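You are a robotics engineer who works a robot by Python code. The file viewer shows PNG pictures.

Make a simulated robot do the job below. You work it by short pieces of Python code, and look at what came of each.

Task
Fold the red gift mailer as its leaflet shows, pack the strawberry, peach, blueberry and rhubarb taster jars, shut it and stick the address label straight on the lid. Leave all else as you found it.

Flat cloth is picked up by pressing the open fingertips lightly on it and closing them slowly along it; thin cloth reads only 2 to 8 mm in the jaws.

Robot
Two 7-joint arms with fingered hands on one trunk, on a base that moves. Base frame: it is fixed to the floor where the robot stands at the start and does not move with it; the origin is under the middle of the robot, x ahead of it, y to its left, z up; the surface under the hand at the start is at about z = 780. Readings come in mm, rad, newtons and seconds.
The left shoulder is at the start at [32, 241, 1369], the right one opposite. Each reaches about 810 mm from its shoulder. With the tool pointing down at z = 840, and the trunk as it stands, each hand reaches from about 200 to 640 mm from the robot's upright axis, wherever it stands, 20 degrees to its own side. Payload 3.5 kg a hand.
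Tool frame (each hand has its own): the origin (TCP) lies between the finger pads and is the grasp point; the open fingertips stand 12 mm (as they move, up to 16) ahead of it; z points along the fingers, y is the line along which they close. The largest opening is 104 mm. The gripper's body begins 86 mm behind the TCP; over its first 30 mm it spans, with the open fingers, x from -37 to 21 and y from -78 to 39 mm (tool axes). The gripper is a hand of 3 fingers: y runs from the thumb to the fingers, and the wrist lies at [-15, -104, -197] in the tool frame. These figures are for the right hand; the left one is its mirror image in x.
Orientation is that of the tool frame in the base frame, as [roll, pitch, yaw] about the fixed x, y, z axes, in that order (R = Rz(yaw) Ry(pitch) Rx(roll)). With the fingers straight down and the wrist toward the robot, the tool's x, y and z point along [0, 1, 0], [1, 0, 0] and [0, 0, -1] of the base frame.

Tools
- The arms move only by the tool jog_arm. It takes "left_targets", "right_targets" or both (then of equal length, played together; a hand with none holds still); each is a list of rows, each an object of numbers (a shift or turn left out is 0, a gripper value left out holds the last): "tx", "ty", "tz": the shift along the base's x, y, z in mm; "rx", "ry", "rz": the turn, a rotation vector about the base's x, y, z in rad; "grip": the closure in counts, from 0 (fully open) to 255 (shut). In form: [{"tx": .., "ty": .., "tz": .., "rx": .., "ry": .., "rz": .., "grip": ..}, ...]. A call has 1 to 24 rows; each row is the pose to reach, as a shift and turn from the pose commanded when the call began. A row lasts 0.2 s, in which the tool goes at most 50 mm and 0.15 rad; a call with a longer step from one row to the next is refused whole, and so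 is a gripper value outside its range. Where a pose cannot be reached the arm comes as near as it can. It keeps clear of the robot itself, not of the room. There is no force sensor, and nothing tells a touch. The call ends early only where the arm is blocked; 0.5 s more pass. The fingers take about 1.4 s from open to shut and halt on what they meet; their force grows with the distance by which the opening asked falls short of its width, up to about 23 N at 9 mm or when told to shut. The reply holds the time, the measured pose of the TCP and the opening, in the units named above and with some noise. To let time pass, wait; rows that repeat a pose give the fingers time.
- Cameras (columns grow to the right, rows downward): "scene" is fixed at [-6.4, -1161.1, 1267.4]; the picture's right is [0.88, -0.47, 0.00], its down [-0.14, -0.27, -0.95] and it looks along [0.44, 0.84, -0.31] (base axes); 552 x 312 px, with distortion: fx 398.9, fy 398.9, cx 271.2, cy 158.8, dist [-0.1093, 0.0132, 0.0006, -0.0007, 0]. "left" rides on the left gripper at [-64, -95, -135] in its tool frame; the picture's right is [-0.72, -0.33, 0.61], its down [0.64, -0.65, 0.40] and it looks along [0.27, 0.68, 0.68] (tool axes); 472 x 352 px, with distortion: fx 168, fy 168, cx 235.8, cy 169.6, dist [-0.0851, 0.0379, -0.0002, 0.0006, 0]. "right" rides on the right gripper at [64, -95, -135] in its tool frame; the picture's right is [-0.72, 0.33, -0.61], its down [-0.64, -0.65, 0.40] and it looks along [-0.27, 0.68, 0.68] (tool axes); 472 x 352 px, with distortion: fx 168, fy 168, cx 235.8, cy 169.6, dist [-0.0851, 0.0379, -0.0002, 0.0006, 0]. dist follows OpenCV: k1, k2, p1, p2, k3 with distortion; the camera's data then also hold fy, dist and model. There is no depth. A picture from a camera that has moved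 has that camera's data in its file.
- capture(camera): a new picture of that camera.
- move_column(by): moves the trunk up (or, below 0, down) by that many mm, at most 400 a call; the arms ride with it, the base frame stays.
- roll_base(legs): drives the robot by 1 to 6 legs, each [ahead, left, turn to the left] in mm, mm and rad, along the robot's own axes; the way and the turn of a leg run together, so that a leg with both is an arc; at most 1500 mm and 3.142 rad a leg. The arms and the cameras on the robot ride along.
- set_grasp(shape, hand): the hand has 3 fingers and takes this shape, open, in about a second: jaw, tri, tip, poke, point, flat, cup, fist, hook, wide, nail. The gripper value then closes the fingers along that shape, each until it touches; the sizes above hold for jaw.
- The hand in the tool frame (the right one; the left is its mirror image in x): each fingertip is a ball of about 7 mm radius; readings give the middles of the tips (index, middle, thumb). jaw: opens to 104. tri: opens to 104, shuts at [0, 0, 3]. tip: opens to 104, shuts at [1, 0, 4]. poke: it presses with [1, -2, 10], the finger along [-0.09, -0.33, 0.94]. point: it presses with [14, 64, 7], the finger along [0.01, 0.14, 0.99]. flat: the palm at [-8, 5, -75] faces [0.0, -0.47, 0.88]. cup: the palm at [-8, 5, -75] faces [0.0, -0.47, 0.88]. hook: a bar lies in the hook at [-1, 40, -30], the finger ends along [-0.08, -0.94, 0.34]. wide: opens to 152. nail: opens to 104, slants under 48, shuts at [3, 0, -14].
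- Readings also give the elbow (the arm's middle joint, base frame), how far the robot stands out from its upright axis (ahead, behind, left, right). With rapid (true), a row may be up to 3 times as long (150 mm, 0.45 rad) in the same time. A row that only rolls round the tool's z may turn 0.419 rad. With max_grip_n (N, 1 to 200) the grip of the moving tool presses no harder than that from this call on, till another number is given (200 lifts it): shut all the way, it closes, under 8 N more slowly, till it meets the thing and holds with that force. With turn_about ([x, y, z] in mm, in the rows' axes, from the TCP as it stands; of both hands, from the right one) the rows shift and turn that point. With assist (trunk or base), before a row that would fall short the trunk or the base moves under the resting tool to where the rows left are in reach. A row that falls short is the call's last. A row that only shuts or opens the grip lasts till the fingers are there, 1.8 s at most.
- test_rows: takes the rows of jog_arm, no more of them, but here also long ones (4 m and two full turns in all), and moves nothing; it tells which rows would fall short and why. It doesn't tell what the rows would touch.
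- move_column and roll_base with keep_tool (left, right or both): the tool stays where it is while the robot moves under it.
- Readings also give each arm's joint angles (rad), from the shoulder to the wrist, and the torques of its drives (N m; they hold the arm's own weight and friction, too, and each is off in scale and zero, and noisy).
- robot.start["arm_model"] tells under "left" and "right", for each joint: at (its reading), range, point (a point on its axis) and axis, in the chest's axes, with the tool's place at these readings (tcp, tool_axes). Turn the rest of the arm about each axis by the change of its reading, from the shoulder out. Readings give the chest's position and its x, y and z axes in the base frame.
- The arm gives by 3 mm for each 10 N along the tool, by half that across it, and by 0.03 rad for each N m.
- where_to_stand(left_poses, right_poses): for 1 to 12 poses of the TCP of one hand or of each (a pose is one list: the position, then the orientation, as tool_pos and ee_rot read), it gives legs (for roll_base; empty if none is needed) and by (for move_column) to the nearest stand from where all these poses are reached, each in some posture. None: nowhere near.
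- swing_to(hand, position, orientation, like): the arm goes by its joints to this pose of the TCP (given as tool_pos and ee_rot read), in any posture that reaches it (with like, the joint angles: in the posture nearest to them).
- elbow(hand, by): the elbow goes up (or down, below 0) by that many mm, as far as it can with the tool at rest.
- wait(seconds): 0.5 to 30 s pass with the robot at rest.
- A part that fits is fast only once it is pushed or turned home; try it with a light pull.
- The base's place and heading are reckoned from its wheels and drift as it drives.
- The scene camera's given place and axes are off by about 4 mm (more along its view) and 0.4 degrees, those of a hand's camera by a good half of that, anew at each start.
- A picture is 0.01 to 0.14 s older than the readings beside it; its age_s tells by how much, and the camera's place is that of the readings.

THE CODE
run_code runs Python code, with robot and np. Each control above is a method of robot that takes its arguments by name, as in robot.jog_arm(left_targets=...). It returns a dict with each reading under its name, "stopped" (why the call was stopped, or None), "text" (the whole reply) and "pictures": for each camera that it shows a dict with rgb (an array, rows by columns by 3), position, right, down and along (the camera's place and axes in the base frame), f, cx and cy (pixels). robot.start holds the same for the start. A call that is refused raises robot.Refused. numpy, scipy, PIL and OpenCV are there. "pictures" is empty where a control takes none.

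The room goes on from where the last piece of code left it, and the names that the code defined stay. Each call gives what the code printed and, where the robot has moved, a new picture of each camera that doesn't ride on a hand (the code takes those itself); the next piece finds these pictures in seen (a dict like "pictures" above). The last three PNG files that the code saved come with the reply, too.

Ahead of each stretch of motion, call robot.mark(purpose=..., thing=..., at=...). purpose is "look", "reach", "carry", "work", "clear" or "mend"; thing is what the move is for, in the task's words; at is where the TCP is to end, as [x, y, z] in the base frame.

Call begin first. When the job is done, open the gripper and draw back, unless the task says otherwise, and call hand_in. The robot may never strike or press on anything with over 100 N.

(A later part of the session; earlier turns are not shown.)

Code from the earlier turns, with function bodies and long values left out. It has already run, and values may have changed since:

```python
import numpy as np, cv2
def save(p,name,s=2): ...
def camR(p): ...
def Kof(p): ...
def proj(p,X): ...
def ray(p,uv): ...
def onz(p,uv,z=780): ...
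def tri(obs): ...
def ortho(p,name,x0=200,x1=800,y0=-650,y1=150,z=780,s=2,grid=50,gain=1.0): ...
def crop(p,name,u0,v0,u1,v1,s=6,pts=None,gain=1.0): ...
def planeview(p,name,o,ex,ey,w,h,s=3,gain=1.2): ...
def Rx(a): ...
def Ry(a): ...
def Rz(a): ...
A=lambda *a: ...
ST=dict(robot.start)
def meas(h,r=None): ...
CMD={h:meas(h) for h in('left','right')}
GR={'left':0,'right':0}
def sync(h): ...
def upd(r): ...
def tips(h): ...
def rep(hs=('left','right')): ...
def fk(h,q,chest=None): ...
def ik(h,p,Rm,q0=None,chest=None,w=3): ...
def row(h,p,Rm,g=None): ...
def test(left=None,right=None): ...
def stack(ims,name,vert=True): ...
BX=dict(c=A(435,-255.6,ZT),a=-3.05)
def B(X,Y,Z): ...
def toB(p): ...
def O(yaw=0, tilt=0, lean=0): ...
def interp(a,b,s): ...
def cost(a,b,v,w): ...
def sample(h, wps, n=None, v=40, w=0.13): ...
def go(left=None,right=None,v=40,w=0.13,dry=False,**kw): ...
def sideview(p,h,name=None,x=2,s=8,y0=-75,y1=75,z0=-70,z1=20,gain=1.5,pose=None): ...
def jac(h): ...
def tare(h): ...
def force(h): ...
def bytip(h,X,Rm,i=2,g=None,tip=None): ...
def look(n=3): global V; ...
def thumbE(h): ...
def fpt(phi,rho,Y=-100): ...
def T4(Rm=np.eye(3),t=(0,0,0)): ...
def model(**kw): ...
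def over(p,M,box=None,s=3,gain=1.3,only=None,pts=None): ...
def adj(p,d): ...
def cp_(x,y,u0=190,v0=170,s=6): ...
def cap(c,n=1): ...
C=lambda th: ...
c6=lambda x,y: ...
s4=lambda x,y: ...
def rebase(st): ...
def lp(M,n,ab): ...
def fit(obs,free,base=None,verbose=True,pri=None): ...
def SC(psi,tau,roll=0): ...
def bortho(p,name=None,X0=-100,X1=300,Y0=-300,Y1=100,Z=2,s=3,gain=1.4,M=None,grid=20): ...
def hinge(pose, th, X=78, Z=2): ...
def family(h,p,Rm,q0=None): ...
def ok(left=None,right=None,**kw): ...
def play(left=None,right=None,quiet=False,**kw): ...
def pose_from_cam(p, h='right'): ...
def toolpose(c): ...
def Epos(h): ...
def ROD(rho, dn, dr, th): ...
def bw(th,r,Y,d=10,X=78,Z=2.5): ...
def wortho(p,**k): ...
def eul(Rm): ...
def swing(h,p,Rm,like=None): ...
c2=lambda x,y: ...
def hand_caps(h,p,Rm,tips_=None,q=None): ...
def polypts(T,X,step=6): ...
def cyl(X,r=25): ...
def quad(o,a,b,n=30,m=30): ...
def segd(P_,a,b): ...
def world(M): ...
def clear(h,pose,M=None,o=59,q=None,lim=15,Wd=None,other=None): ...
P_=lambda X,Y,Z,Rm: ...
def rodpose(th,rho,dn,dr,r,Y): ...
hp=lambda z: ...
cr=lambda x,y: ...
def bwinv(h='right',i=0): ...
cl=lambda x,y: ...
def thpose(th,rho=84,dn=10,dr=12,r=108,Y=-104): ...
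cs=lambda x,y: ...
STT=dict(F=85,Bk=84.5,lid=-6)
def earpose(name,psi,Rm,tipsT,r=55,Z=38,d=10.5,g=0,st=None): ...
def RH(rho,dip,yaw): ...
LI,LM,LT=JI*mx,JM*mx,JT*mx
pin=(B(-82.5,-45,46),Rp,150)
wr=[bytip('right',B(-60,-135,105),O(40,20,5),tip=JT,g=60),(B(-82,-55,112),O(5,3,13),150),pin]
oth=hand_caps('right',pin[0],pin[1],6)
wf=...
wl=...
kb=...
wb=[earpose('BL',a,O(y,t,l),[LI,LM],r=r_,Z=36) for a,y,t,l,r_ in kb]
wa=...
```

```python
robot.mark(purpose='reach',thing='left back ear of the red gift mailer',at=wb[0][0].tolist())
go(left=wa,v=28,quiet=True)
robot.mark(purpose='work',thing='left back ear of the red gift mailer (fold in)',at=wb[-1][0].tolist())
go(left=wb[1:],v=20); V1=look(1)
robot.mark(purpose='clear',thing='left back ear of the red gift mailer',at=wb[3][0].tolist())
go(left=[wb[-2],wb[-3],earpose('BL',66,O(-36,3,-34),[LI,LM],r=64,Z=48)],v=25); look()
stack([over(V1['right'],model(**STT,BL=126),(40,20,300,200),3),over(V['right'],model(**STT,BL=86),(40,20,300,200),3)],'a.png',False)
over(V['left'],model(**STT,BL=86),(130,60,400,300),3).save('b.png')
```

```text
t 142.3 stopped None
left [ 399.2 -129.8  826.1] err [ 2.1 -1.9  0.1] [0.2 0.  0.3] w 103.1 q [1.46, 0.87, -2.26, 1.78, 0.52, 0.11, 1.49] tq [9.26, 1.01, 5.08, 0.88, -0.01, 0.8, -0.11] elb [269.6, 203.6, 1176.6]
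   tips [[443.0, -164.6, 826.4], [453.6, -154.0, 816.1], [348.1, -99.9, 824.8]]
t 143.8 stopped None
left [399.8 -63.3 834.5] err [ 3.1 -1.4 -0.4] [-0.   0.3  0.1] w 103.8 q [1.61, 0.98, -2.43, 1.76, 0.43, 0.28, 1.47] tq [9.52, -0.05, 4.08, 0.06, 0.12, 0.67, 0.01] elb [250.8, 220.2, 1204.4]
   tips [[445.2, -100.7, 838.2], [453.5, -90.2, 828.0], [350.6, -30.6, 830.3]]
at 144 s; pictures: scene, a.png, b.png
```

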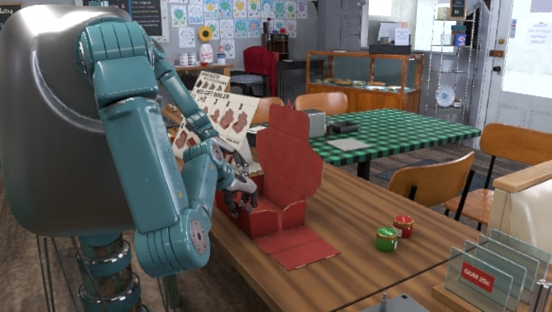

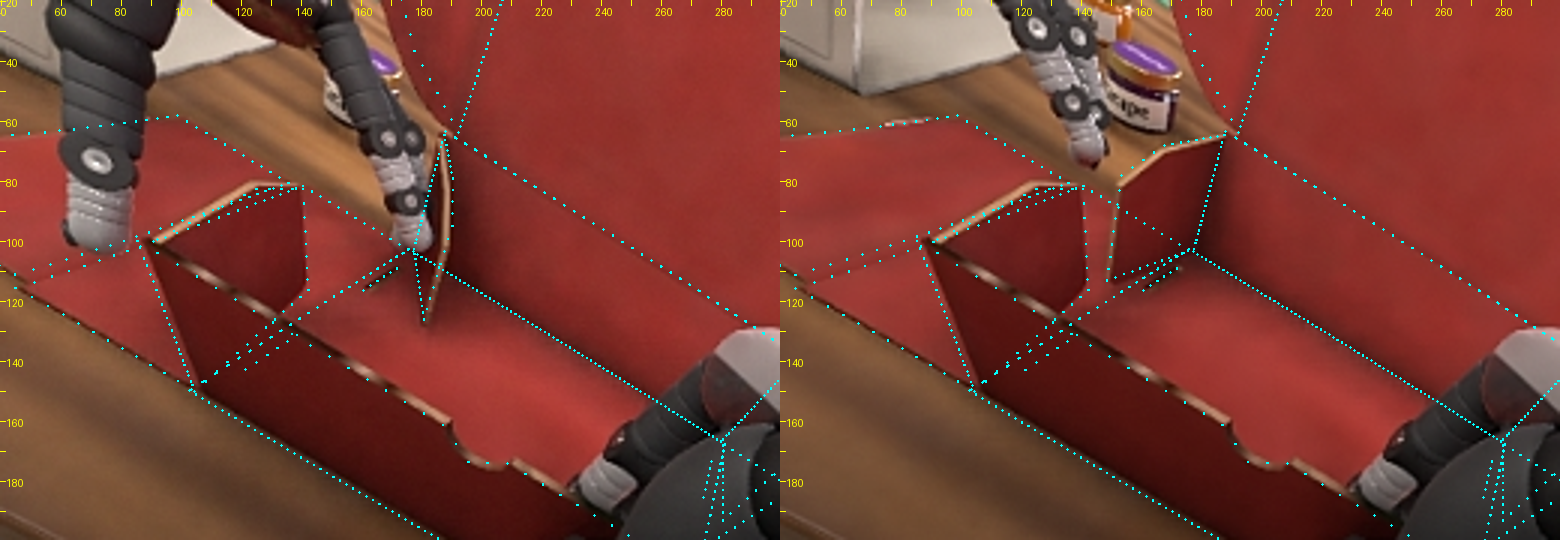

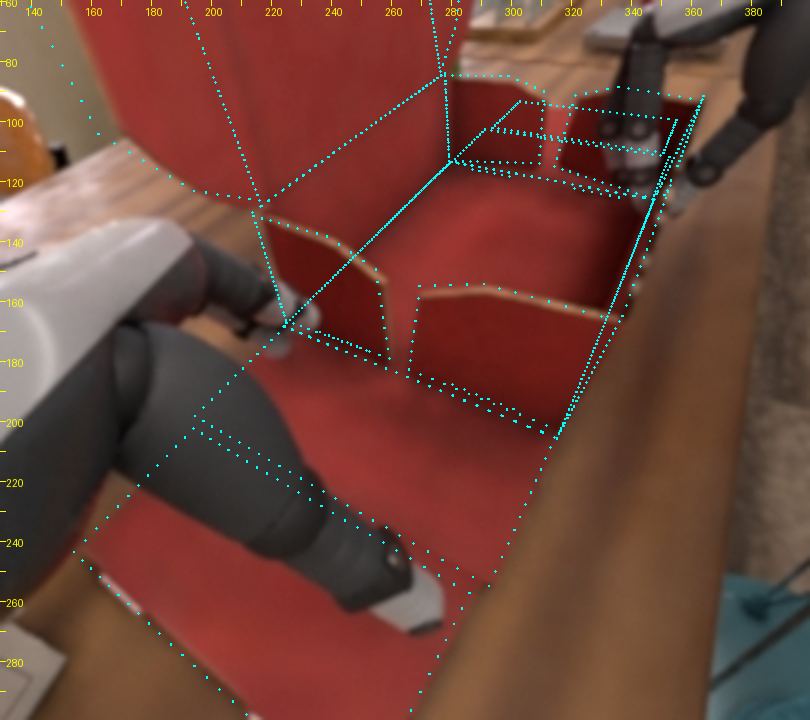

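```python
STT['BL']=86
def gw(w_): return float(np.clip((103.6-w_)/0.41,0,255))
def sidepose(sd,al,be,tilt,lean,X,s,w_,d=10.5,yaw=90):
    # fingers on the outer face of the inner panel; sd=+1 left, -1 right
    n='L' if sd>0 else 'R'; T=model(**{**STT,'S'+n:al,'I'+n:be})['I'+n][0]
    Rm=O(-sd*yaw,tilt,sd*lean); o=w_/2+7
    tp=[A(-sd*6.3,o,3.3),A(sd*11,o,3.8)]; offs=np.array([Rm@t for t in tp])
    u=T[:3,1]*sd; nn=-T[:3,2]; ex=T[:3,0]
    p=T[:3,3]+u*(s-(offs@u).mean())+nn*(d-(offs@nn).min())+ex*(X-(offs@ex).mean())
    return (p,Rm,gw(w_))
def thumbpos(ps): return toB(ps[0]+ps[1]@A(0,-((103.6-.41*ps[2])/2+7),2.4))
def sideplan(sd):
    K=[(22,6,3,50,-52,50,60,30),(35,10,14,48,-46,50,60,27),(50,14,24,42,-38,50,60,22),(65,18,28,34,-28,50,60,16),(80,22,26,24,-16,50,60,12),(90,28,24,16,-6,50,60,11),(90,50,24,10,0,50,60,10.5),(90,70,24,6,0,50,60,10.5),(90,90,24,3,0,50,56,10.5),(90,110,16,0,0,49,52,10.5),(90,130,9,0,0,48,44,10.5),(90,150,3,0,0,46,33,10.5),(90,165,0,0,0,45,23,10.5),(90,180,0,0,0,44,13,10.5)]
    return K,[sidepose(sd,*k) for k in K]
K,PS=sideplan(1); qq=np.array([0.2,.8,-.6,2,0.3,-.8,-.6])
for k,x in zip(K,PS):
    qq,e,_=ik('left',x[0],x[1],q0=qq,w=.5)
    print(k[:2],round(e,1),np.round(qq,1).tolist(),'mid',toB(x[0]+x[1]@A(11,k[6]/2+7,3.8)).round(),'th',thumbpos(x).round(),clear('left',x,model(**STT,SL=k[0],IL=k[1]),o=k[6]/2+7,q=qq,lim=7,other=oth))
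```

```text
(22, 6) 0.0 [-0.4, 1.2, -0.4, 2.0, 0.3, 0.2, -0.7] mid [-46. 252.  30.] th [-54. 326.  19.] {'mid/IL': -6, 'midprox/IL': -5}
(35, 10) 0.0 [-0.4, 1.3, -0.5, 2.0, 0.3, 0.3, -0.5] mid [-40. 240.  68.] th [-48. 310.  43.] {'midprox/IL': -11, 'mid/IL': -9, 'midtip/IL': 5}
(50, 14) 0.0 [-0.2, 1.3, -0.6, 2.0, 0.3, 0.4, -0.2] mid [-31. 212. 104.] th [-41. 277.  68.] {'mid/IL': -1, 'midprox/IL': 1, 'midtip/IL': 3}
(65, 18) 0.0 [0.2, 1.3, -0.9, 2.0, 0.1, 0.3, 0.2] mid [-21. 175. 126.] th [-31. 238.  87.] {'mid/IL': 5, 'midtip/IL': 6}
(80, 22) 0.0 [0.9, 1.3, -1.5, 2.1, -0.3, 0.2, 0.8] mid [ -8. 134. 136.] th [-19. 199. 100.] {'idxtip/IL': 3, 'mid/IL': 6}
(90, 28) 0.0 [1.3, 1.1, -1.8, 2.0, -0.5, 0.3, 1.2] mid [  2. 103. 134.] th [ -9. 170. 102.] {'idxtip/IL': 3, 'midtip/IL': 6}
(90, 50) 0.0 [1.3, 1.0, -1.9, 1.9, -0.5, 0.3, 1.3] mid [  9.  83. 124.] th [ -3. 151.  93.] {'idxtip/IL': 2, 'midtip/IL': 5}
(90, 70) 0.0 [1.3, 1.0, -1.9, 1.8, -0.4, 0.4, 1.3] mid [  9.  70. 109.] th [ -2. 137.  79.] {'idxtip/IL': 2, 'midtip/IL': 3}
(90, 90) 0.0 [1.3, 0.9, -1.9, 1.7, -0.4, 0.4, 1.3] mid [ 9. 62. 91.] th [ -2. 126.  63.] {'thumbtip/FL': 1, 'thumbtip/SL': 1, 'idxtip/IL': 2, 'midtip/IL': 3, 'thumbtip/BL': 6, 'thumb/SL': 6}
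(90, 110) 0.0 [1.5, 0.8, -2.1, 1.7, -0.5, 0.4, 1.5] mid [ 9. 61. 72.] th [ -2. 125.  56.] {'thumbtip/FL': 0, 'thumbtip/SL': 0, 'idxtip/IL': 2, 'midtip/IL': 2, 'thumb/SL': 3, 'thumbtip/BL': 5, 'thumb/FL': 5}
(90, 130) 0.0 [1.6, 0.7, -2.3, 1.7, -0.5, 0.3, 1.6] mid [ 9. 67. 56.] th [ -2. 124.  48.] {'thumbtip/FL': -1, 'thumbtip/SL': -1, 'thumb/FL': 1, 'thumb/SL': 1, 'idxtip/IL': 2, 'midtip/IL': 2, 'thumbtip/BL': 4, 'thumb/BL': 5}
(90, 150) 0.0 [1.7, 0.6, -2.4, 1.7, -0.5, 0.2, 1.7] mid [ 9. 78. 43.] th [ -2. 125.  42.] {'thumbtip/FL': -1, 'thumbtip/SL': 0, 'thumb/FL': 1, 'thumb/SL': 2, 'idxtip/IL': 2, 'midtip/IL': 2, 'thumbtip/BL': 4, 'thumb/BL': 5}
(90, 165) 0.0 [1.7, 0.5, -2.5, 1.7, -0.5, 0.2, 1.7] mid [ 9. 88. 36.] th [ -2. 125.  37.] {'thumbtip/FL': -1, 'thumbtip/SL': 0, 'thumb/FL': 2, 'idxtip/IL': 2, 'midtip/IL': 2, 'thumbtip/BL': 3, 'thumb/SL': 3, 'idx/IL': 5, 'thumb/BL': 6}
(90, 180) 0.0 [1.7, 0.5, -2.5, 1.7, -0.5, 0.2, 1.7] mid [ 9. 99. 32.] th [ -2. 126.  33.] {'thumbtip/FL': 0, 'thumbtip/SL': 2, 'idxtip/IL': 2, 'idx/IL': 2, 'midtip/IL': 2, 'thumbtip/BL': 4, 'thumb/FL': 4, 'idxprox/IL': 4, 'thumb/SL': 7}
at 144 s; pictures: none, as the robot has not moved
```

```python
def shift(ps,d): return (ps[0]+Rz(BX['a'])@A(*d),)+tuple(ps[1:])
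ent=shift(PS[0],(0,-4,-2)); preE=shift(ent,(-52,0,2))
cur=CMD['left']
m1=bytip('left',B(-10,205,62),interp(cur,preE,.35)[1],tip=A(11,52,3.8),g=40); m2=bytip('left',B(-70,240,50),interp(cur,preE,.8)[1],tip=A(11,42,3.8),g=100)
wl=[m1,m2,preE]
for x in sample('left',wl,v=30): print(clear('left',x,model(**STT),o=59-53*x[2]/255,lim=8,other=oth),end=' ')
print(); print(go(left=wl+[ent]+PS[1:],dry=True))
PIT=23
def lifted(p): return dict(STT,F=90-p+11*p/PIT,pitch=p,z=79*np.sin(np.radians(p)),x=79*(1-np.cos(np.radians(p))))
def pinpose(p,Y=-45,sd=-1):
    st_=lifted(p); T=model(**st_)['F'][0]; T0=model(**lifted(0))['F'][0]; D=T@np.linalg.inv(T0)
    return (D[:3,:3]@pin[0]+D[:3,3],D[:3,:3]@pin[1],255)
print(toB(pinpose(PIT)[0]),clear('left',ent,model(**lifted(PIT)),o=37,lim=12),clear('left',preE,model(**lifted(PIT/2)),o=37,lim=12))
print(go(right=[pinpose(p) for p in(8,16,PIT)],dry=True))
```

```text
{} {} {} {} {} {} {} {} {} {} {} {} {} 
every row is in reach
left fingertips at the last pose, as now bent (base frame): [[412.0, -198.0, 813.0], [429.0, -197.0, 812.0], [413.0, -79.0, 814.0]]
[-61.4 -45.  107.4] {'mid/IL': 5, 'midprox/IL': 7, 'idxtip/table': 9, 'thumbtip/table': 10, 'midtip/IL': 10} {'idxtip/table': 11}
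every row is in reach
right fingertips at the last pose, as now bent (base frame): [[364.0, -292.0, 884.0], [365.0, -308.0, 881.0], [353.0, -299.0, 886.0]]
at 144 s; pictures: scene
```

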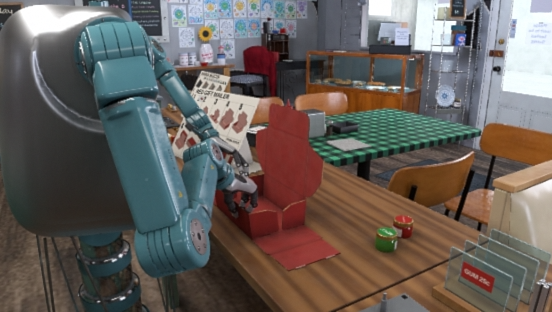

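```python
robot.mark(purpose='reach',thing='left side wall of the red gift mailer',at=ent[0].tolist())
L_=sample('left',wl,v=35,w=0.145); Rr=sample('right',[pinpose(0)]+[pinpose(p) for p in(6,12,18,PIT)],v=15)
n=len(L_); hold=(CMD['right'][0],CMD['right'][1],255)
play(left=L_,right=[hold]*(n-2)+Rr)
look()
stack([over(V['right'],model(**lifted(PIT)),None,2),over(V['left'],model(**lifted(PIT)),None,2)],'a.png',False)
```

```text
t 148.1 stopped None
left [303.6  29.5 801.7] err [ 2.7  0.4 -0.6] [-0.1 -0.1  0.1] w 62.2 q [-0.76, 0.85, 0.0, 2.05, -1.07, 0.31, 0.44] tq [-0.94, 4.68, 3.01, 3.25, 0.3, 0.21, -0.01] elb [-64.1, 212.2, 1087.5]
   tips [[304.5, -9.1, 796.6], [315.1, -6.4, 809.3], [303.8, 67.8, 798.0]]
right [ 363.2 -297.9  886.8] err [ 1.7  0.5 -0.6] [0.2 0.1 0.2] w 0.1 q [0.39, 0.36, -0.84, 2.25, 0.23, -1.67, 1.06] tq [6.18, -0.4, 2.78, 4.86, -0.28, 0.58, 0.07] elb [170.2, -584.6, 965.4]
   tips [[365.1, -292.2, 884.1], [367.8, -307.7, 880.9], [355.5, -298.5, 886.2]]
at 148 s; pictures: scene, a.png
```

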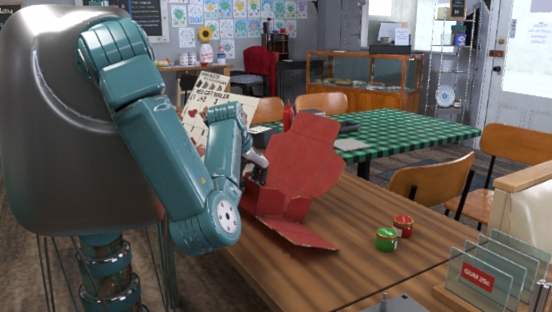

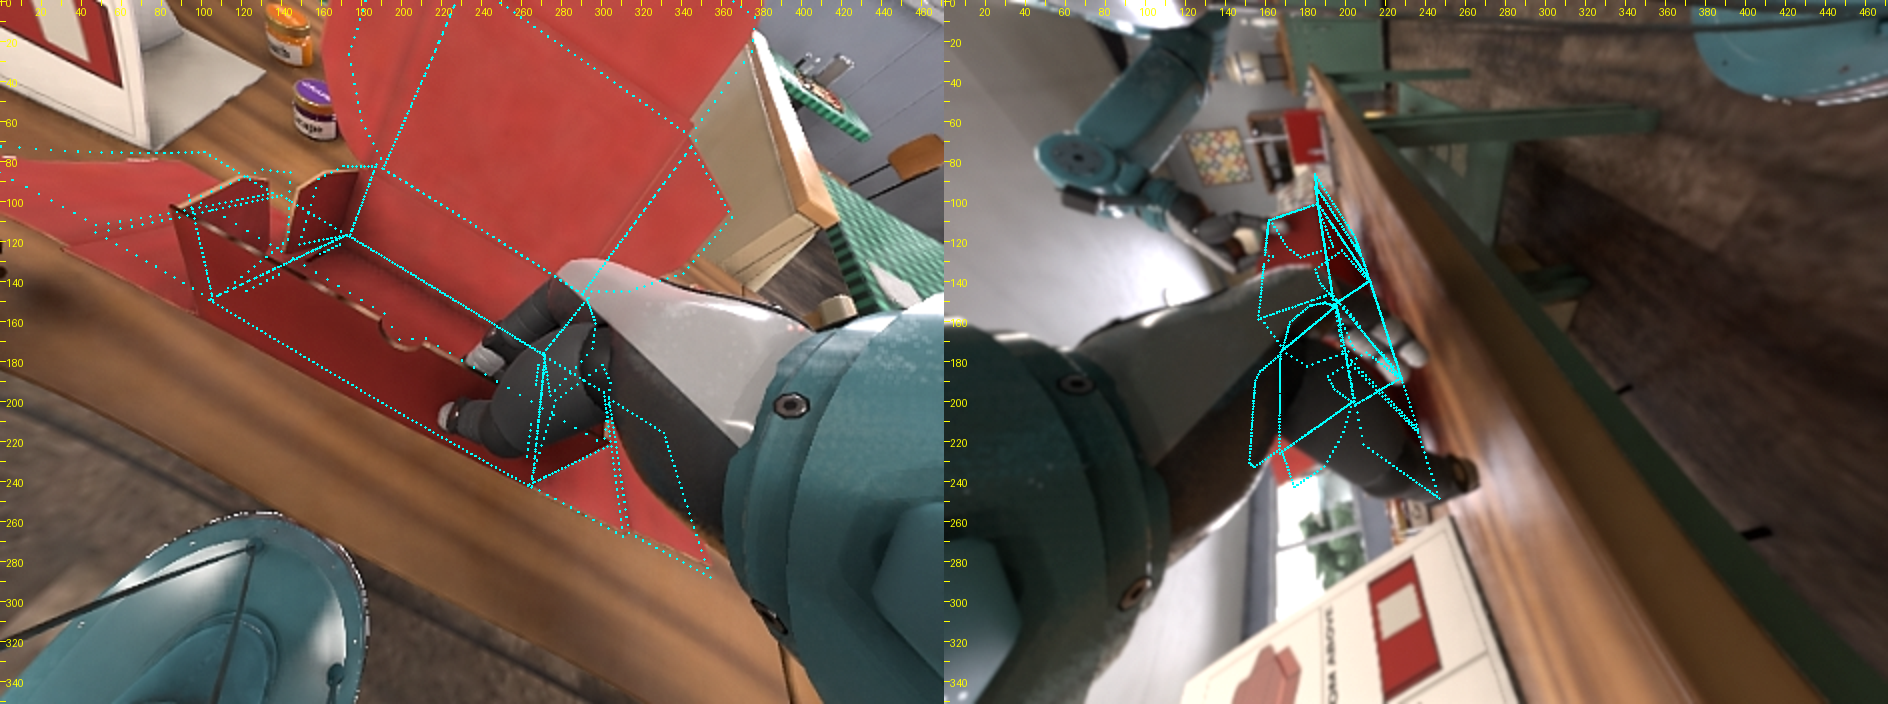

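```python
p=V['right']; c_=lambda x,y:cp_(x,y,0,0,2)
st=fit([(p,'IL',(71,74),c_(176,158)),(p,'SL',(-77,75),c_(62,247)),(p,'F',(-73.5,113),c_(172,208)),(p,'base',(78,113),c_(345,238)),(p,'F',(-73.5,11),c_(382,322)),(p,'F',(0,113),c_(200,314)),(p,'Bk',(73,113),c_(362,170)),(p,'FR',(-2,-73),c_(610,455))],['x','y','z','yaw','roll','pitch','F'],lifted(PIT))
Ml=model(**st); print(toB(Ml['IL'][1]).round(),clear('left',ent,Ml,o=37,lim=12))
stack([over(V['right'],Ml,(0,40,240,200),4),over(V['left'],Ml,(150,70,290,270),4,gain=1.6)],'a.png',False)
```

```text
{'F': 86.6, 'Bk': 84.5, 'lid': -6, 'BR': 86, 'FR': 86, 'FL': 85, 'BL': 86, 'pitch': 21.3, 'z': 59.0, 'x': -16.6, 'y': -17.0, 'yaw': -1.4, 'roll': -4.1} res [ 10.9   2.2  -2.8   4.3  -4.4  -5.6   4.6   3.    6.1   1.9  -4.    8.1   8.3  -3.9 -13.3 -10.7]
[[-84. 181.  73.]
 [ 50. 178.  21.]
 [ 49. 252.  16.]
 [-83. 255.  68.]] {'midprox/IL': -5, 'mid/IL': 1, 'idxtip/table': 9, 'thumbtip/table': 10, 'midtip/IL': 10}
at 148 s; pictures: a.png
```

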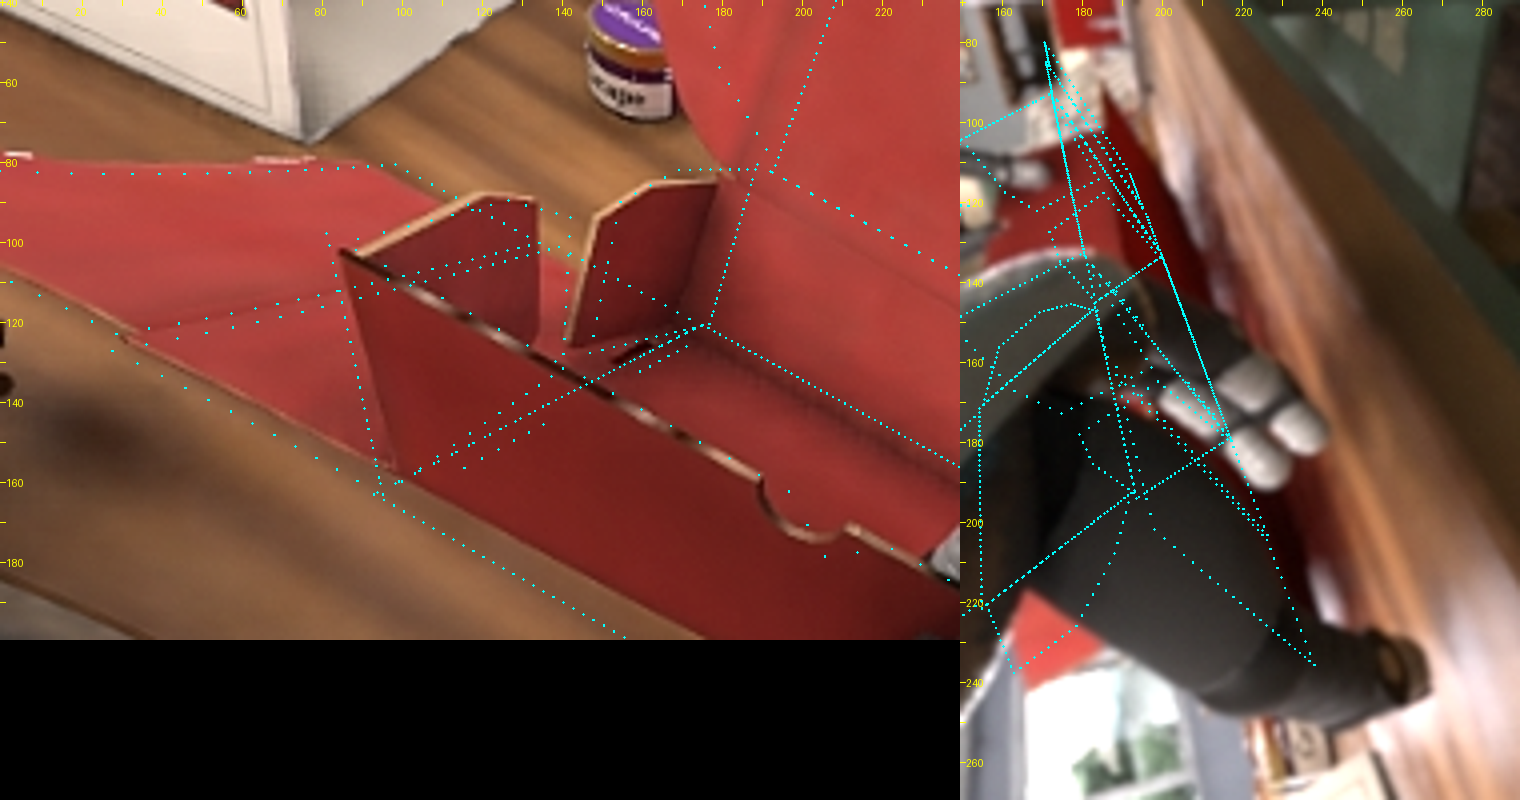

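```python
c_=lambda x,y:cp_(x,y,0,40,4)
obs=[(p,'IL',(71,73),c_(375,163)),(p,'SL',(-77,75),c_(122,340)),(p,'F',(-73.5,112),c_(342,253)),(p,'F',(0,112),c_(400,470)),(p,'base',(78,112),c_(680,335)),(p,'Bk',(73,112),c_(718,178)),(p,'F',(-73.5,11),c_(762,478)),(p,'F',(-73.5,-11),c_(848,525))]
for P_ in(21,23,25):
    st=fit(obs,['x','y','yaw','F','SL'],lifted(P_))
st=fit(obs,['x','y','yaw','F','SL'],lifted(23))
Ml=model(**st); print(toB(Ml['IL'][1]).round(),clear('left',ent,Ml,o=37,lim=12))
```

```text
{'F': 85.3, 'Bk': 84.5, 'lid': -6, 'BR': 86, 'FR': 86, 'FL': 85, 'BL': 86, 'pitch': 21, 'z': np.float64(28.31106801407872), 'x': -0.6, 'y': 5.2, 'yaw': 2.3, 'SL': -0.8} res [-2.5 -1.6  3.5  1.3  4.2  2.4 -1.   2.4 -1.5 -4.4  0.6 -2.  -3.1  0.5 -3.9  0.2]
{'F': 81.8, 'Bk': 84.5, 'lid': -6, 'BR': 86, 'FR': 86, 'FL': 85, 'BL': 86, 'pitch': 23, 'z': np.float64(30.867759150652628), 'x': -1.9, 'y': 2.8, 'yaw': 2.3, 'SL': -1.0} res [-2.5 -0.2  1.8 -0.2  2.   0.3 -0.9  1.6 -1.2 -3.   1.6 -0.7 -1.4  0.5 -1.4  0.6]
{'F': 78.4, 'Bk': 84.5, 'lid': -6, 'BR': 86, 'FR': 86, 'FL': 85, 'BL': 86, 'pitch': 25, 'z': np.float64(33.386842677515254), 'x': -3.3, 'y': 0.4, 'yaw': 2.3, 'SL': -1.2} res [-2.4  1.3  0.2 -1.7 -0.2 -2.  -0.8  0.6 -0.8 -1.6  2.7  0.7  0.4  0.6  1.2  1.2]
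{'F': 81.8, 'Bk': 84.5, 'lid': -6, 'BR': 86, 'FR': 86, 'FL': 85, 'BL': 86, 'pitch': 23, 'z': np.float64(30.867759150652628), 'x': -1.9, 'y': 2.8, 'yaw': 2.3, 'SL': -1.0} res [-2.5 -0.2  1.8 -0.2  2.   0.3 -0.9  1.6 -1.2 -3.   1.6 -0.7 -1.4  0.5 -1.4  0.6]
[[-77. 197.  59.]
 [ 56. 202.   2.]
 [ 51. 276.   2.]
 [-79. 271.  57.]] {'midprox/IL': -10, 'mid/IL': -7, 'midtip/IL': 2, 'idxprox/IL': 8, 'idxtip/table': 9, 'thumbtip/table': 10, 'idx/IL': 10}
at 148 s; pictures: none, as the robot has not moved
```

```python
ent2=shift(ent,(-9,0,-3))
robot.mark(purpose='reach',thing='left side wall of the red gift mailer',at=ent2[0].tolist())
go(left=[shift(ent2,(-25,0,0)),ent2],v=18,quiet=True)
robot.mark(purpose='carry',thing='red gift mailer (set it down)',at=pin[0].tolist())
go(right=[pinpose(p_) for p_ in(18,12,6,0)]+[(pin[0]+A(0,0,-7),pin[1],255)],v=13); print(force('right'),ST['right_fingertips'])
look()
Ml=model(**STT,SL=25,IL=8)
stack([over(V['right'],Ml,(0,0,240,200),4),over(V['scene'],Ml,(190,150,350,280),5)],'a.png',False)
```

```text
t 150.7 stopped None
right [ 342.1 -299.7  825.6] err [ 1.7 -0.4  6.6] [ 0.3 -0.5 -0.3] w 0.1 q [0.17, 0.46, -0.96, 2.21, -0.15, -1.3, 1.15] tq [0.12, 1.66, -0.34, -0.15, 0.64, -0.78, -0.13] elb [104.9, -610.8, 964.4]
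   tips [[344.6, -294.0, 823.4], [346.3, -309.6, 820.1], [334.7, -300.2, 823.5]]
[-2.3 -4.7 17.5] [[4.8, 2.6, 3.7], [-11.2, 3.7, 2.7], [-0.7, -7.5, 1.8]]
at 151 s; pictures: scene, a.png
```

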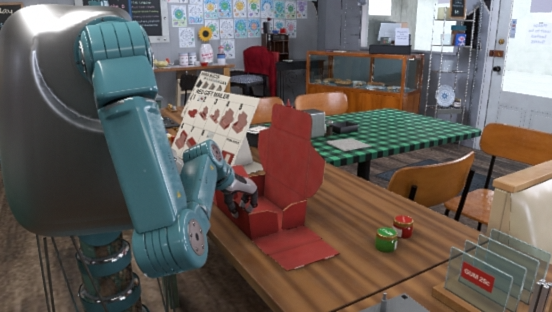

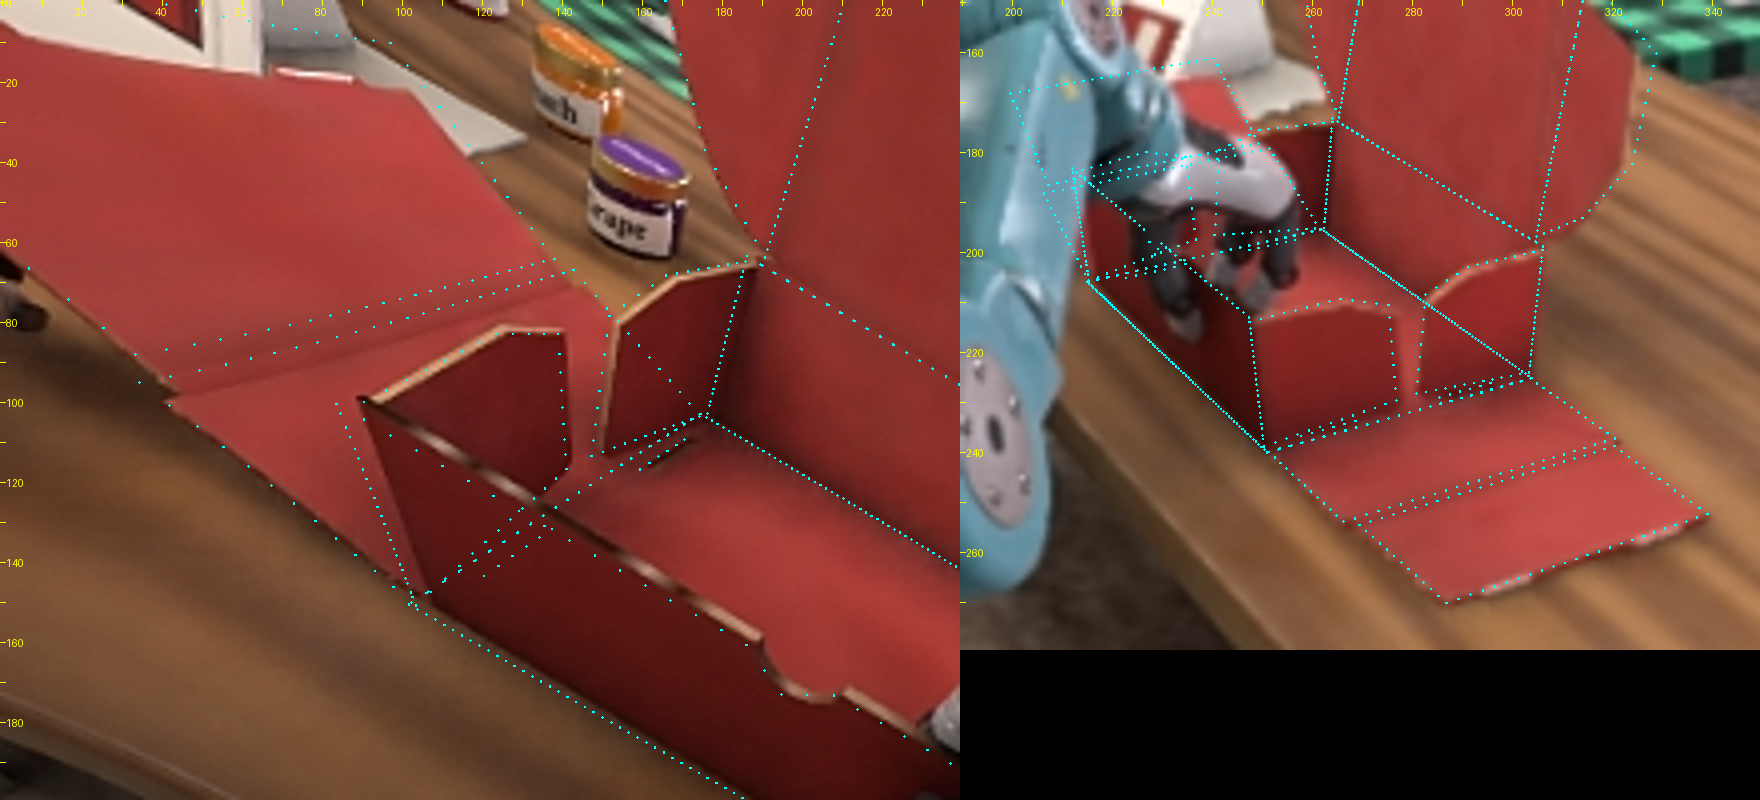

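```python
K,PS=sideplan(1)
w=[shift(PS[1],(-4,0,-6))]+PS[2:6]
w=[(a,b,CMDg) for (a,b,_),CMDg in zip(w,[GR['left']]*5)]
robot.mark(purpose='work',thing='left side wall of the red gift mailer (fold up)',at=w[-1][0].tolist())
if ok(left=w,v=20):
    go(left=w,v=20); look()
    Ml=model(**STT,SL=90,IL=28)
    stack([over(V['right'],Ml,(40,0,280,200),4),over(V['left'],Ml,(120,100,400,350),3)],'a.png',False)
```

```text
t 153.4 stopped None
left [ 407.3 -114.2  899.1] err [ 1.4  0.  -0.3] [0.2 0.2 0. ] w 60.9 q [0.52, 1.06, -0.9, 1.99, -1.28, 0.56, 1.81] tq [6.21, 5.15, 4.66, 2.98, 0.52, -0.25, 0.09] elb [151.7, 234.5, 1091.0]
   tips [[404.3, -149.4, 908.4], [420.7, -148.4, 913.3], [406.4, -80.1, 881.4]]
at 154 s; pictures: scene, a.png
```

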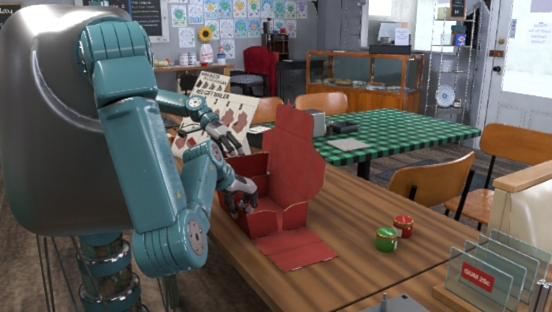

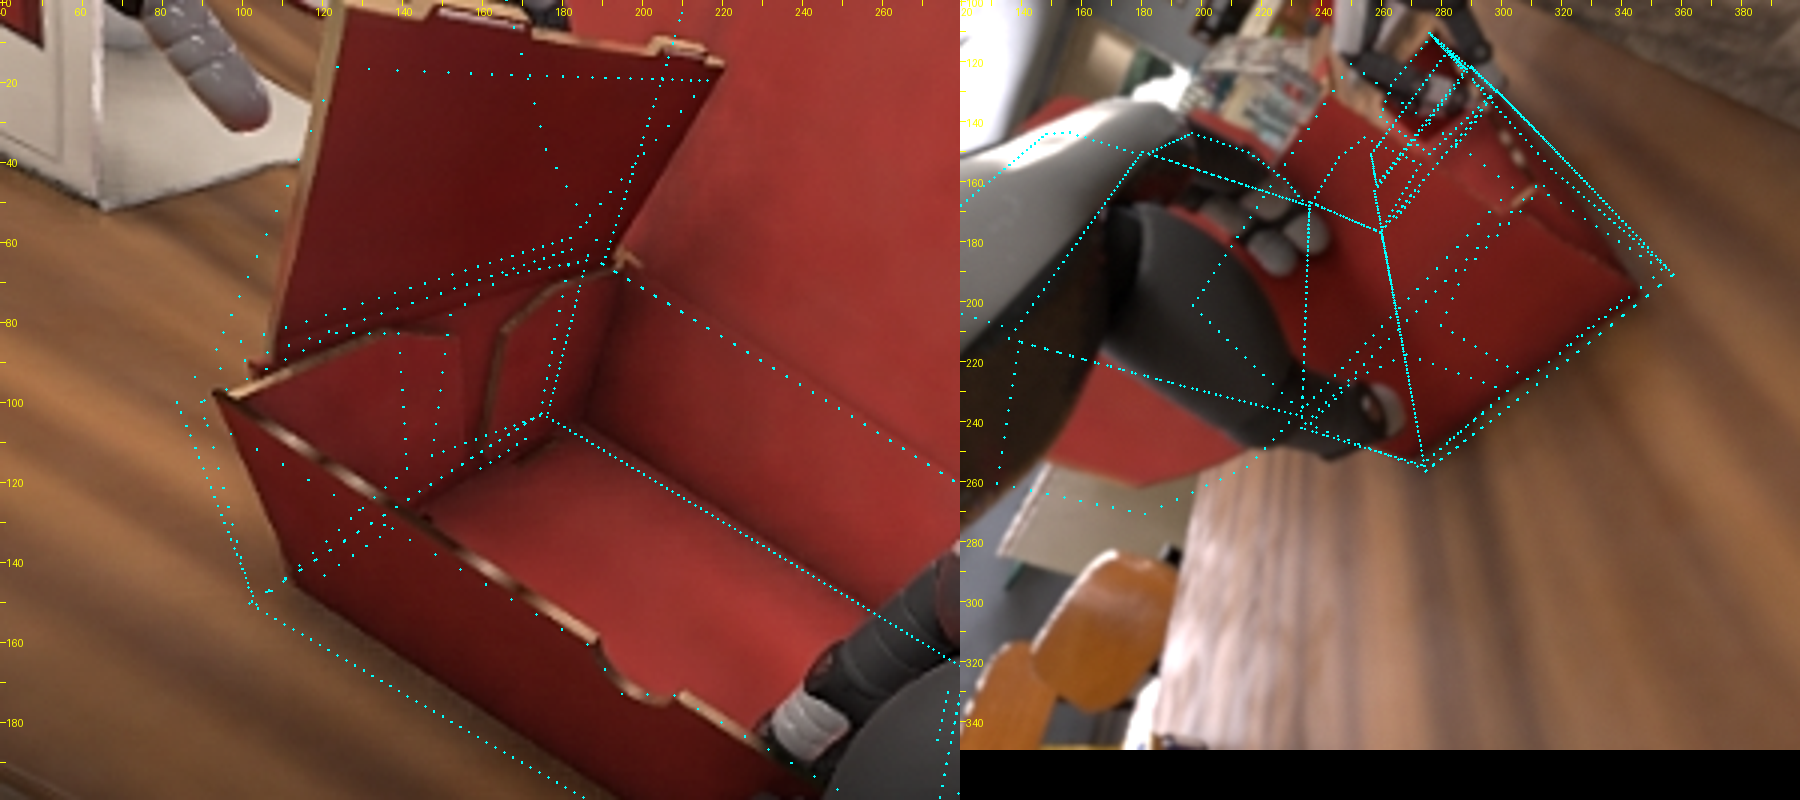

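```python
p=V['right']; c_=lambda x,y:cp_(x,y,40,0,4); pl_=V['left']; cl=lambda x,y:cp_(x-960,y,120,100,3)
obs=[(p,'F',(-73.5,112),c_(215,392)),(p,'F',(0,112,-3),c_(292,582)),(p,'base',(78,110),c_(580,428)),(p,'Bk',(73,112),c_(622,252)),(p,'IL',(-72,0),c_(277,362)),(p,'IL',(72,0),c_(615,265)),(p,'IL',(71,74),c_(725,65)),(p,'F',(-73.5,11),c_(595,637)),
 (pl_,'SL',(77,0,-3),cl(1422,463)),(pl_,'SL',(-77,0,-3),cl(1645,290)),(pl_,'IL',(-71,74),cl(1333,98))]
st=fit(obs,['x','y','yaw','F','SL','IL','Bk'],dict(STT,SL=90,IL=20,yaw=-3))
Ml=model(**st)
stack([over(V['right'],Ml,(40,0,280,200),4),over(V['left'],Ml,(120,100,400,350),3)],'a.png',False)
```

```text
{'F': 82.8, 'Bk': 84.7, 'lid': -6, 'BR': 86, 'FR': 86, 'FL': 85, 'BL': 86, 'SL': 94.2, 'IL': 12.8, 'yaw': -3.1, 'x': 4.8, 'y': -4.9} res [ 0.7  0.7 -1.8  3.9  0.5 -1.5  0.4  3.1  1.7 -2.7  0.5 -3.1  0.6 -0.7 -0.2  0.3 -3.4  2.2  1.9  2.7 -2.4 -5. ]
at 154 s; pictures: a.png
```

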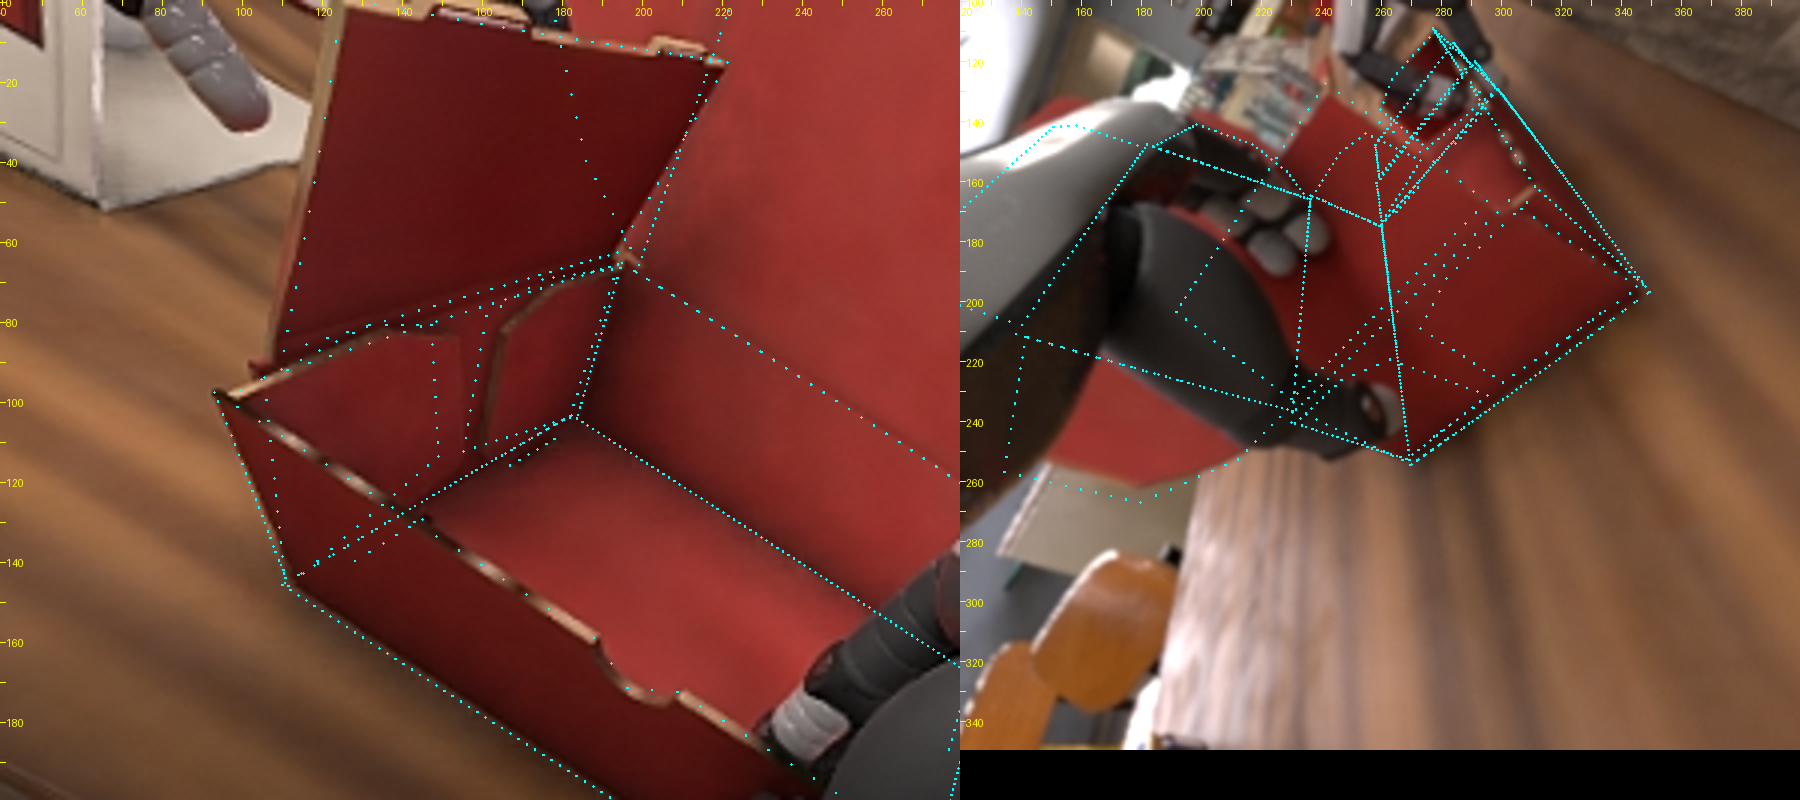

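```python
rebase(st); STT['F']=84
K2=[(90,22,24,12,-25,50,60),(90,30,24,10,-46,50,60),(90,50,24,8,-48,50,60),(90,70,24,6,-48,50,60),(90,90,24,3,-48,50,56),(90,110,16,0,-46,49,52),(90,130,9,0,-44,48,44),(90,150,3,0,-42,46,33),(90,165,0,0,-42,45,23),(90,180,0,0,-42,44,13)]
PS=[sidepose(1,*k) for k in K2]
oth=hand_caps('right',*meas('right'),6)
for k,x in zip(K2,PS): print(k[1],clear('left',x,model(**STT,SL=k[0],IL=k[1]),o=k[6]/2+7,lim=4,other=oth))
w=[(a,b,GR['left']) for a,b,_ in PS[:4]]+[PS[4]]
robot.mark(purpose='work',thing='left side wall of the red gift mailer (roll over)',at=PS[-1][0].tolist())
if ok(left=w+PS[5:],v=16):
    rows=sample('left',w,v=15); rows=[(a,b,GR['left']) for a,b,_ in rows[:-1]]+[rows[-1]]
    play(left=rows); look()
    Ml=model(**STT,SL=90,IL=90)
    stack([over(V['right'],Ml,(40,0,280,200),4),over(V['left'],Ml,(120,100,400,350),3)],'a.png',False)
```

```text
{'c': array([ 425.9, -255.6,  780. ]), 'a': -0.6999999999999997}
22 {'idxtip/IL': 2}
30 {'idxtip/IL': 2}
50 {'idxtip/IL': 2}
70 {'idxtip/IL': 2, 'midtip/IL': 3}
90 {'thumbtip/FL': 1, 'thumbtip/SL': 1, 'idxtip/IL': 2, 'midtip/IL': 3}
110 {'thumbtip/FL': 0, 'thumbtip/SL': 0, 'thumb/FL': 2, 'idxtip/IL': 2, 'midtip/IL': 2, 'thumb/SL': 3}
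130 {'thumbtip/FL': -1, 'thumbtip/SL': -1, 'thumb/FL': 1, 'thumb/SL': 1, 'idxtip/IL': 2, 'midtip/IL': 2}
150 {'thumbtip/FL': 0, 'thumbtip/SL': 0, 'thumb/FL': 2, 'thumb/SL': 2, 'idxtip/IL': 2, 'midtip/IL': 2}
165 {'thumbtip/FL': 0, 'thumbtip/SL': 0, 'idxtip/IL': 2, 'midtip/IL': 2, 'thumb/FL': 3, 'thumb/SL': 3}
180 {'thumbtip/FL': 1, 'thumbtip/SL': 2, 'idxtip/IL': 2, 'idx/IL': 2, 'midtip/IL': 2, 'idxprox/IL': 4}
t 155.6 stopped None
left [ 378.1 -161.1  860.4] err [ 1.5 -1.2  0.6] [-0.1  0.1 -0.1] w 54.3 q [0.6, 0.87, -1.0, 1.83, -1.26, 0.76, 1.84] tq [7.05, 3.52, 4.6, 2.24, 0.47, -0.11, -0.03] elb [184.8, 197.0, 1058.2]
   tips [[371.7, -193.9, 870.7], [389.1, -195.6, 872.0], [377.7, -130.0, 842.6]]
at 156 s; pictures: scene, a.png
```

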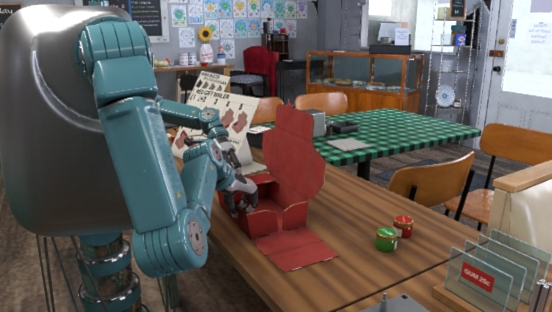

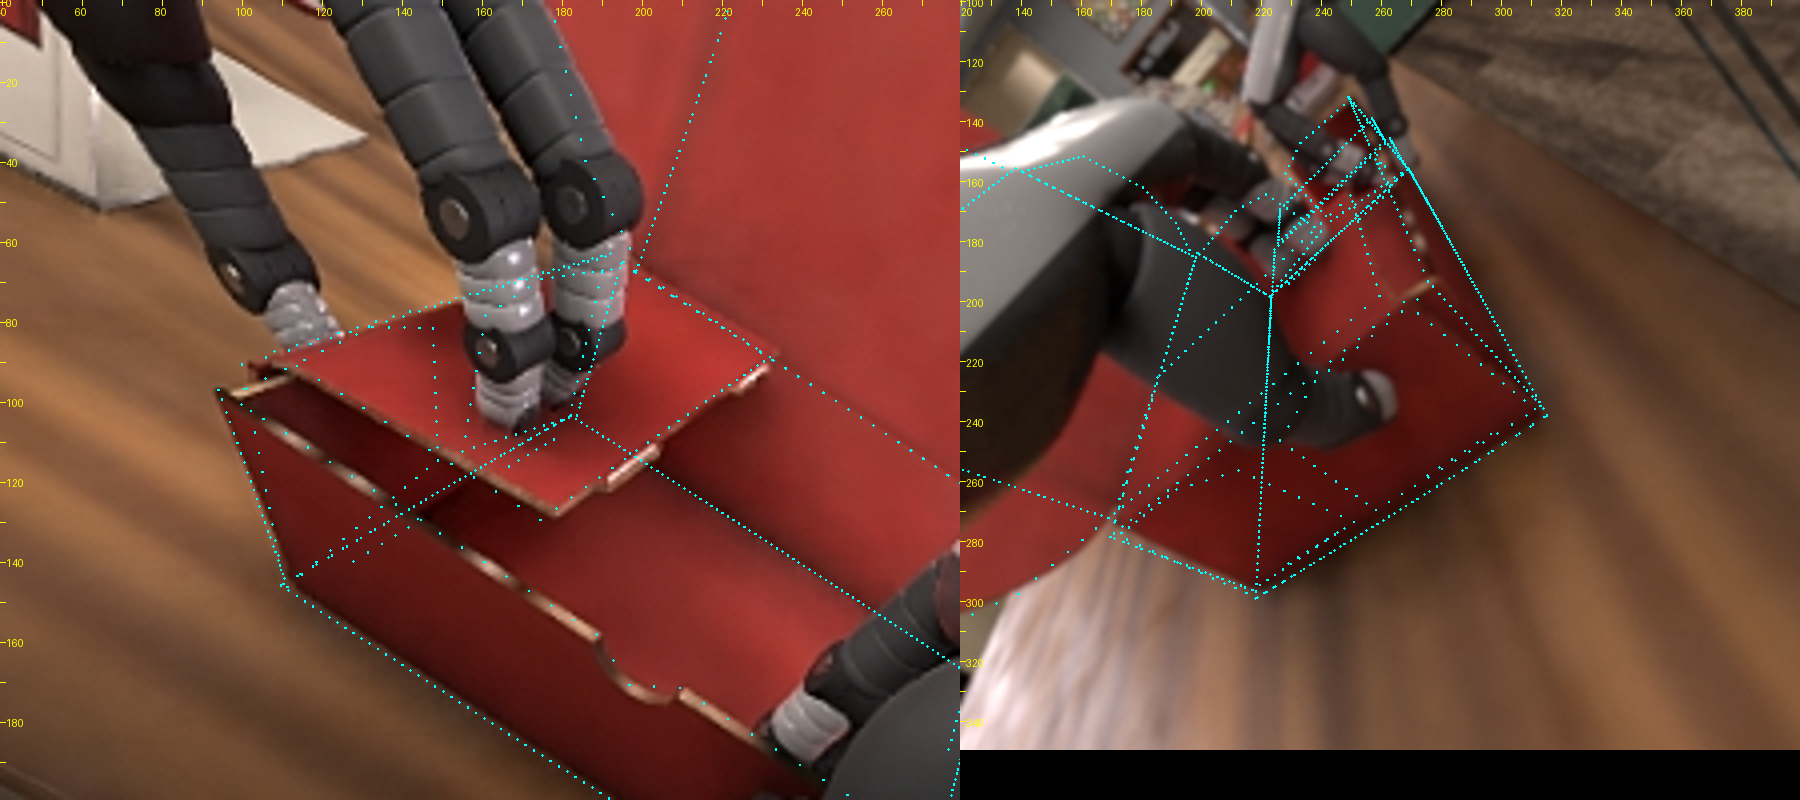

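```python
import inspect
print(pin, PIT)
look()
M=model(**{**STT,'SL':90,'IL':90})
stack([over(V['scene'],M,(250,40,500,250),4), over(V['left'],M,None,2)],'a.png',False)
rep()
```

```text
(array([ 340.4, -299.3,  826. ]), array([[-0. ,  1. ,  0. ],
       [ 1. ,  0. ,  0.3],
       [ 0.3,  0. , -1. ]]), 150) 23
t 155.6 stopped None
left [ 378.1 -161.1  860.4] err [ 1.5 -1.2  0.6] [-0.1  0.1 -0.1] w 54.3 q [0.6, 0.87, -1.0, 1.83, -1.26, 0.76, 1.84] tq [7.05, 3.52, 4.6, 2.24, 0.47, -0.11, -0.03] elb [184.8, 197.0, 1058.2]
   tips [[371.7, -193.9, 870.7], [389.1, -195.6, 872.0], [377.7, -130.0, 842.6]]
right [ 343.9 -298.4  823.3] err [3.5 0.9 4.3] [ 0.3 -0.5 -0.3] w 0.1 q [0.17, 0.46, -0.96, 2.21, -0.14, -1.3, 1.15] tq [0.55, 2.33, 0.27, 0.03, 0.54, -1.05, -0.21] elb [106.6, -610.1, 958.3]
   tips [[346.4, -292.7, 821.1], [350.0, -309.5, 817.7], [336.8, -298.3, 821.7]]
at 156 s; pictures: a.png
```

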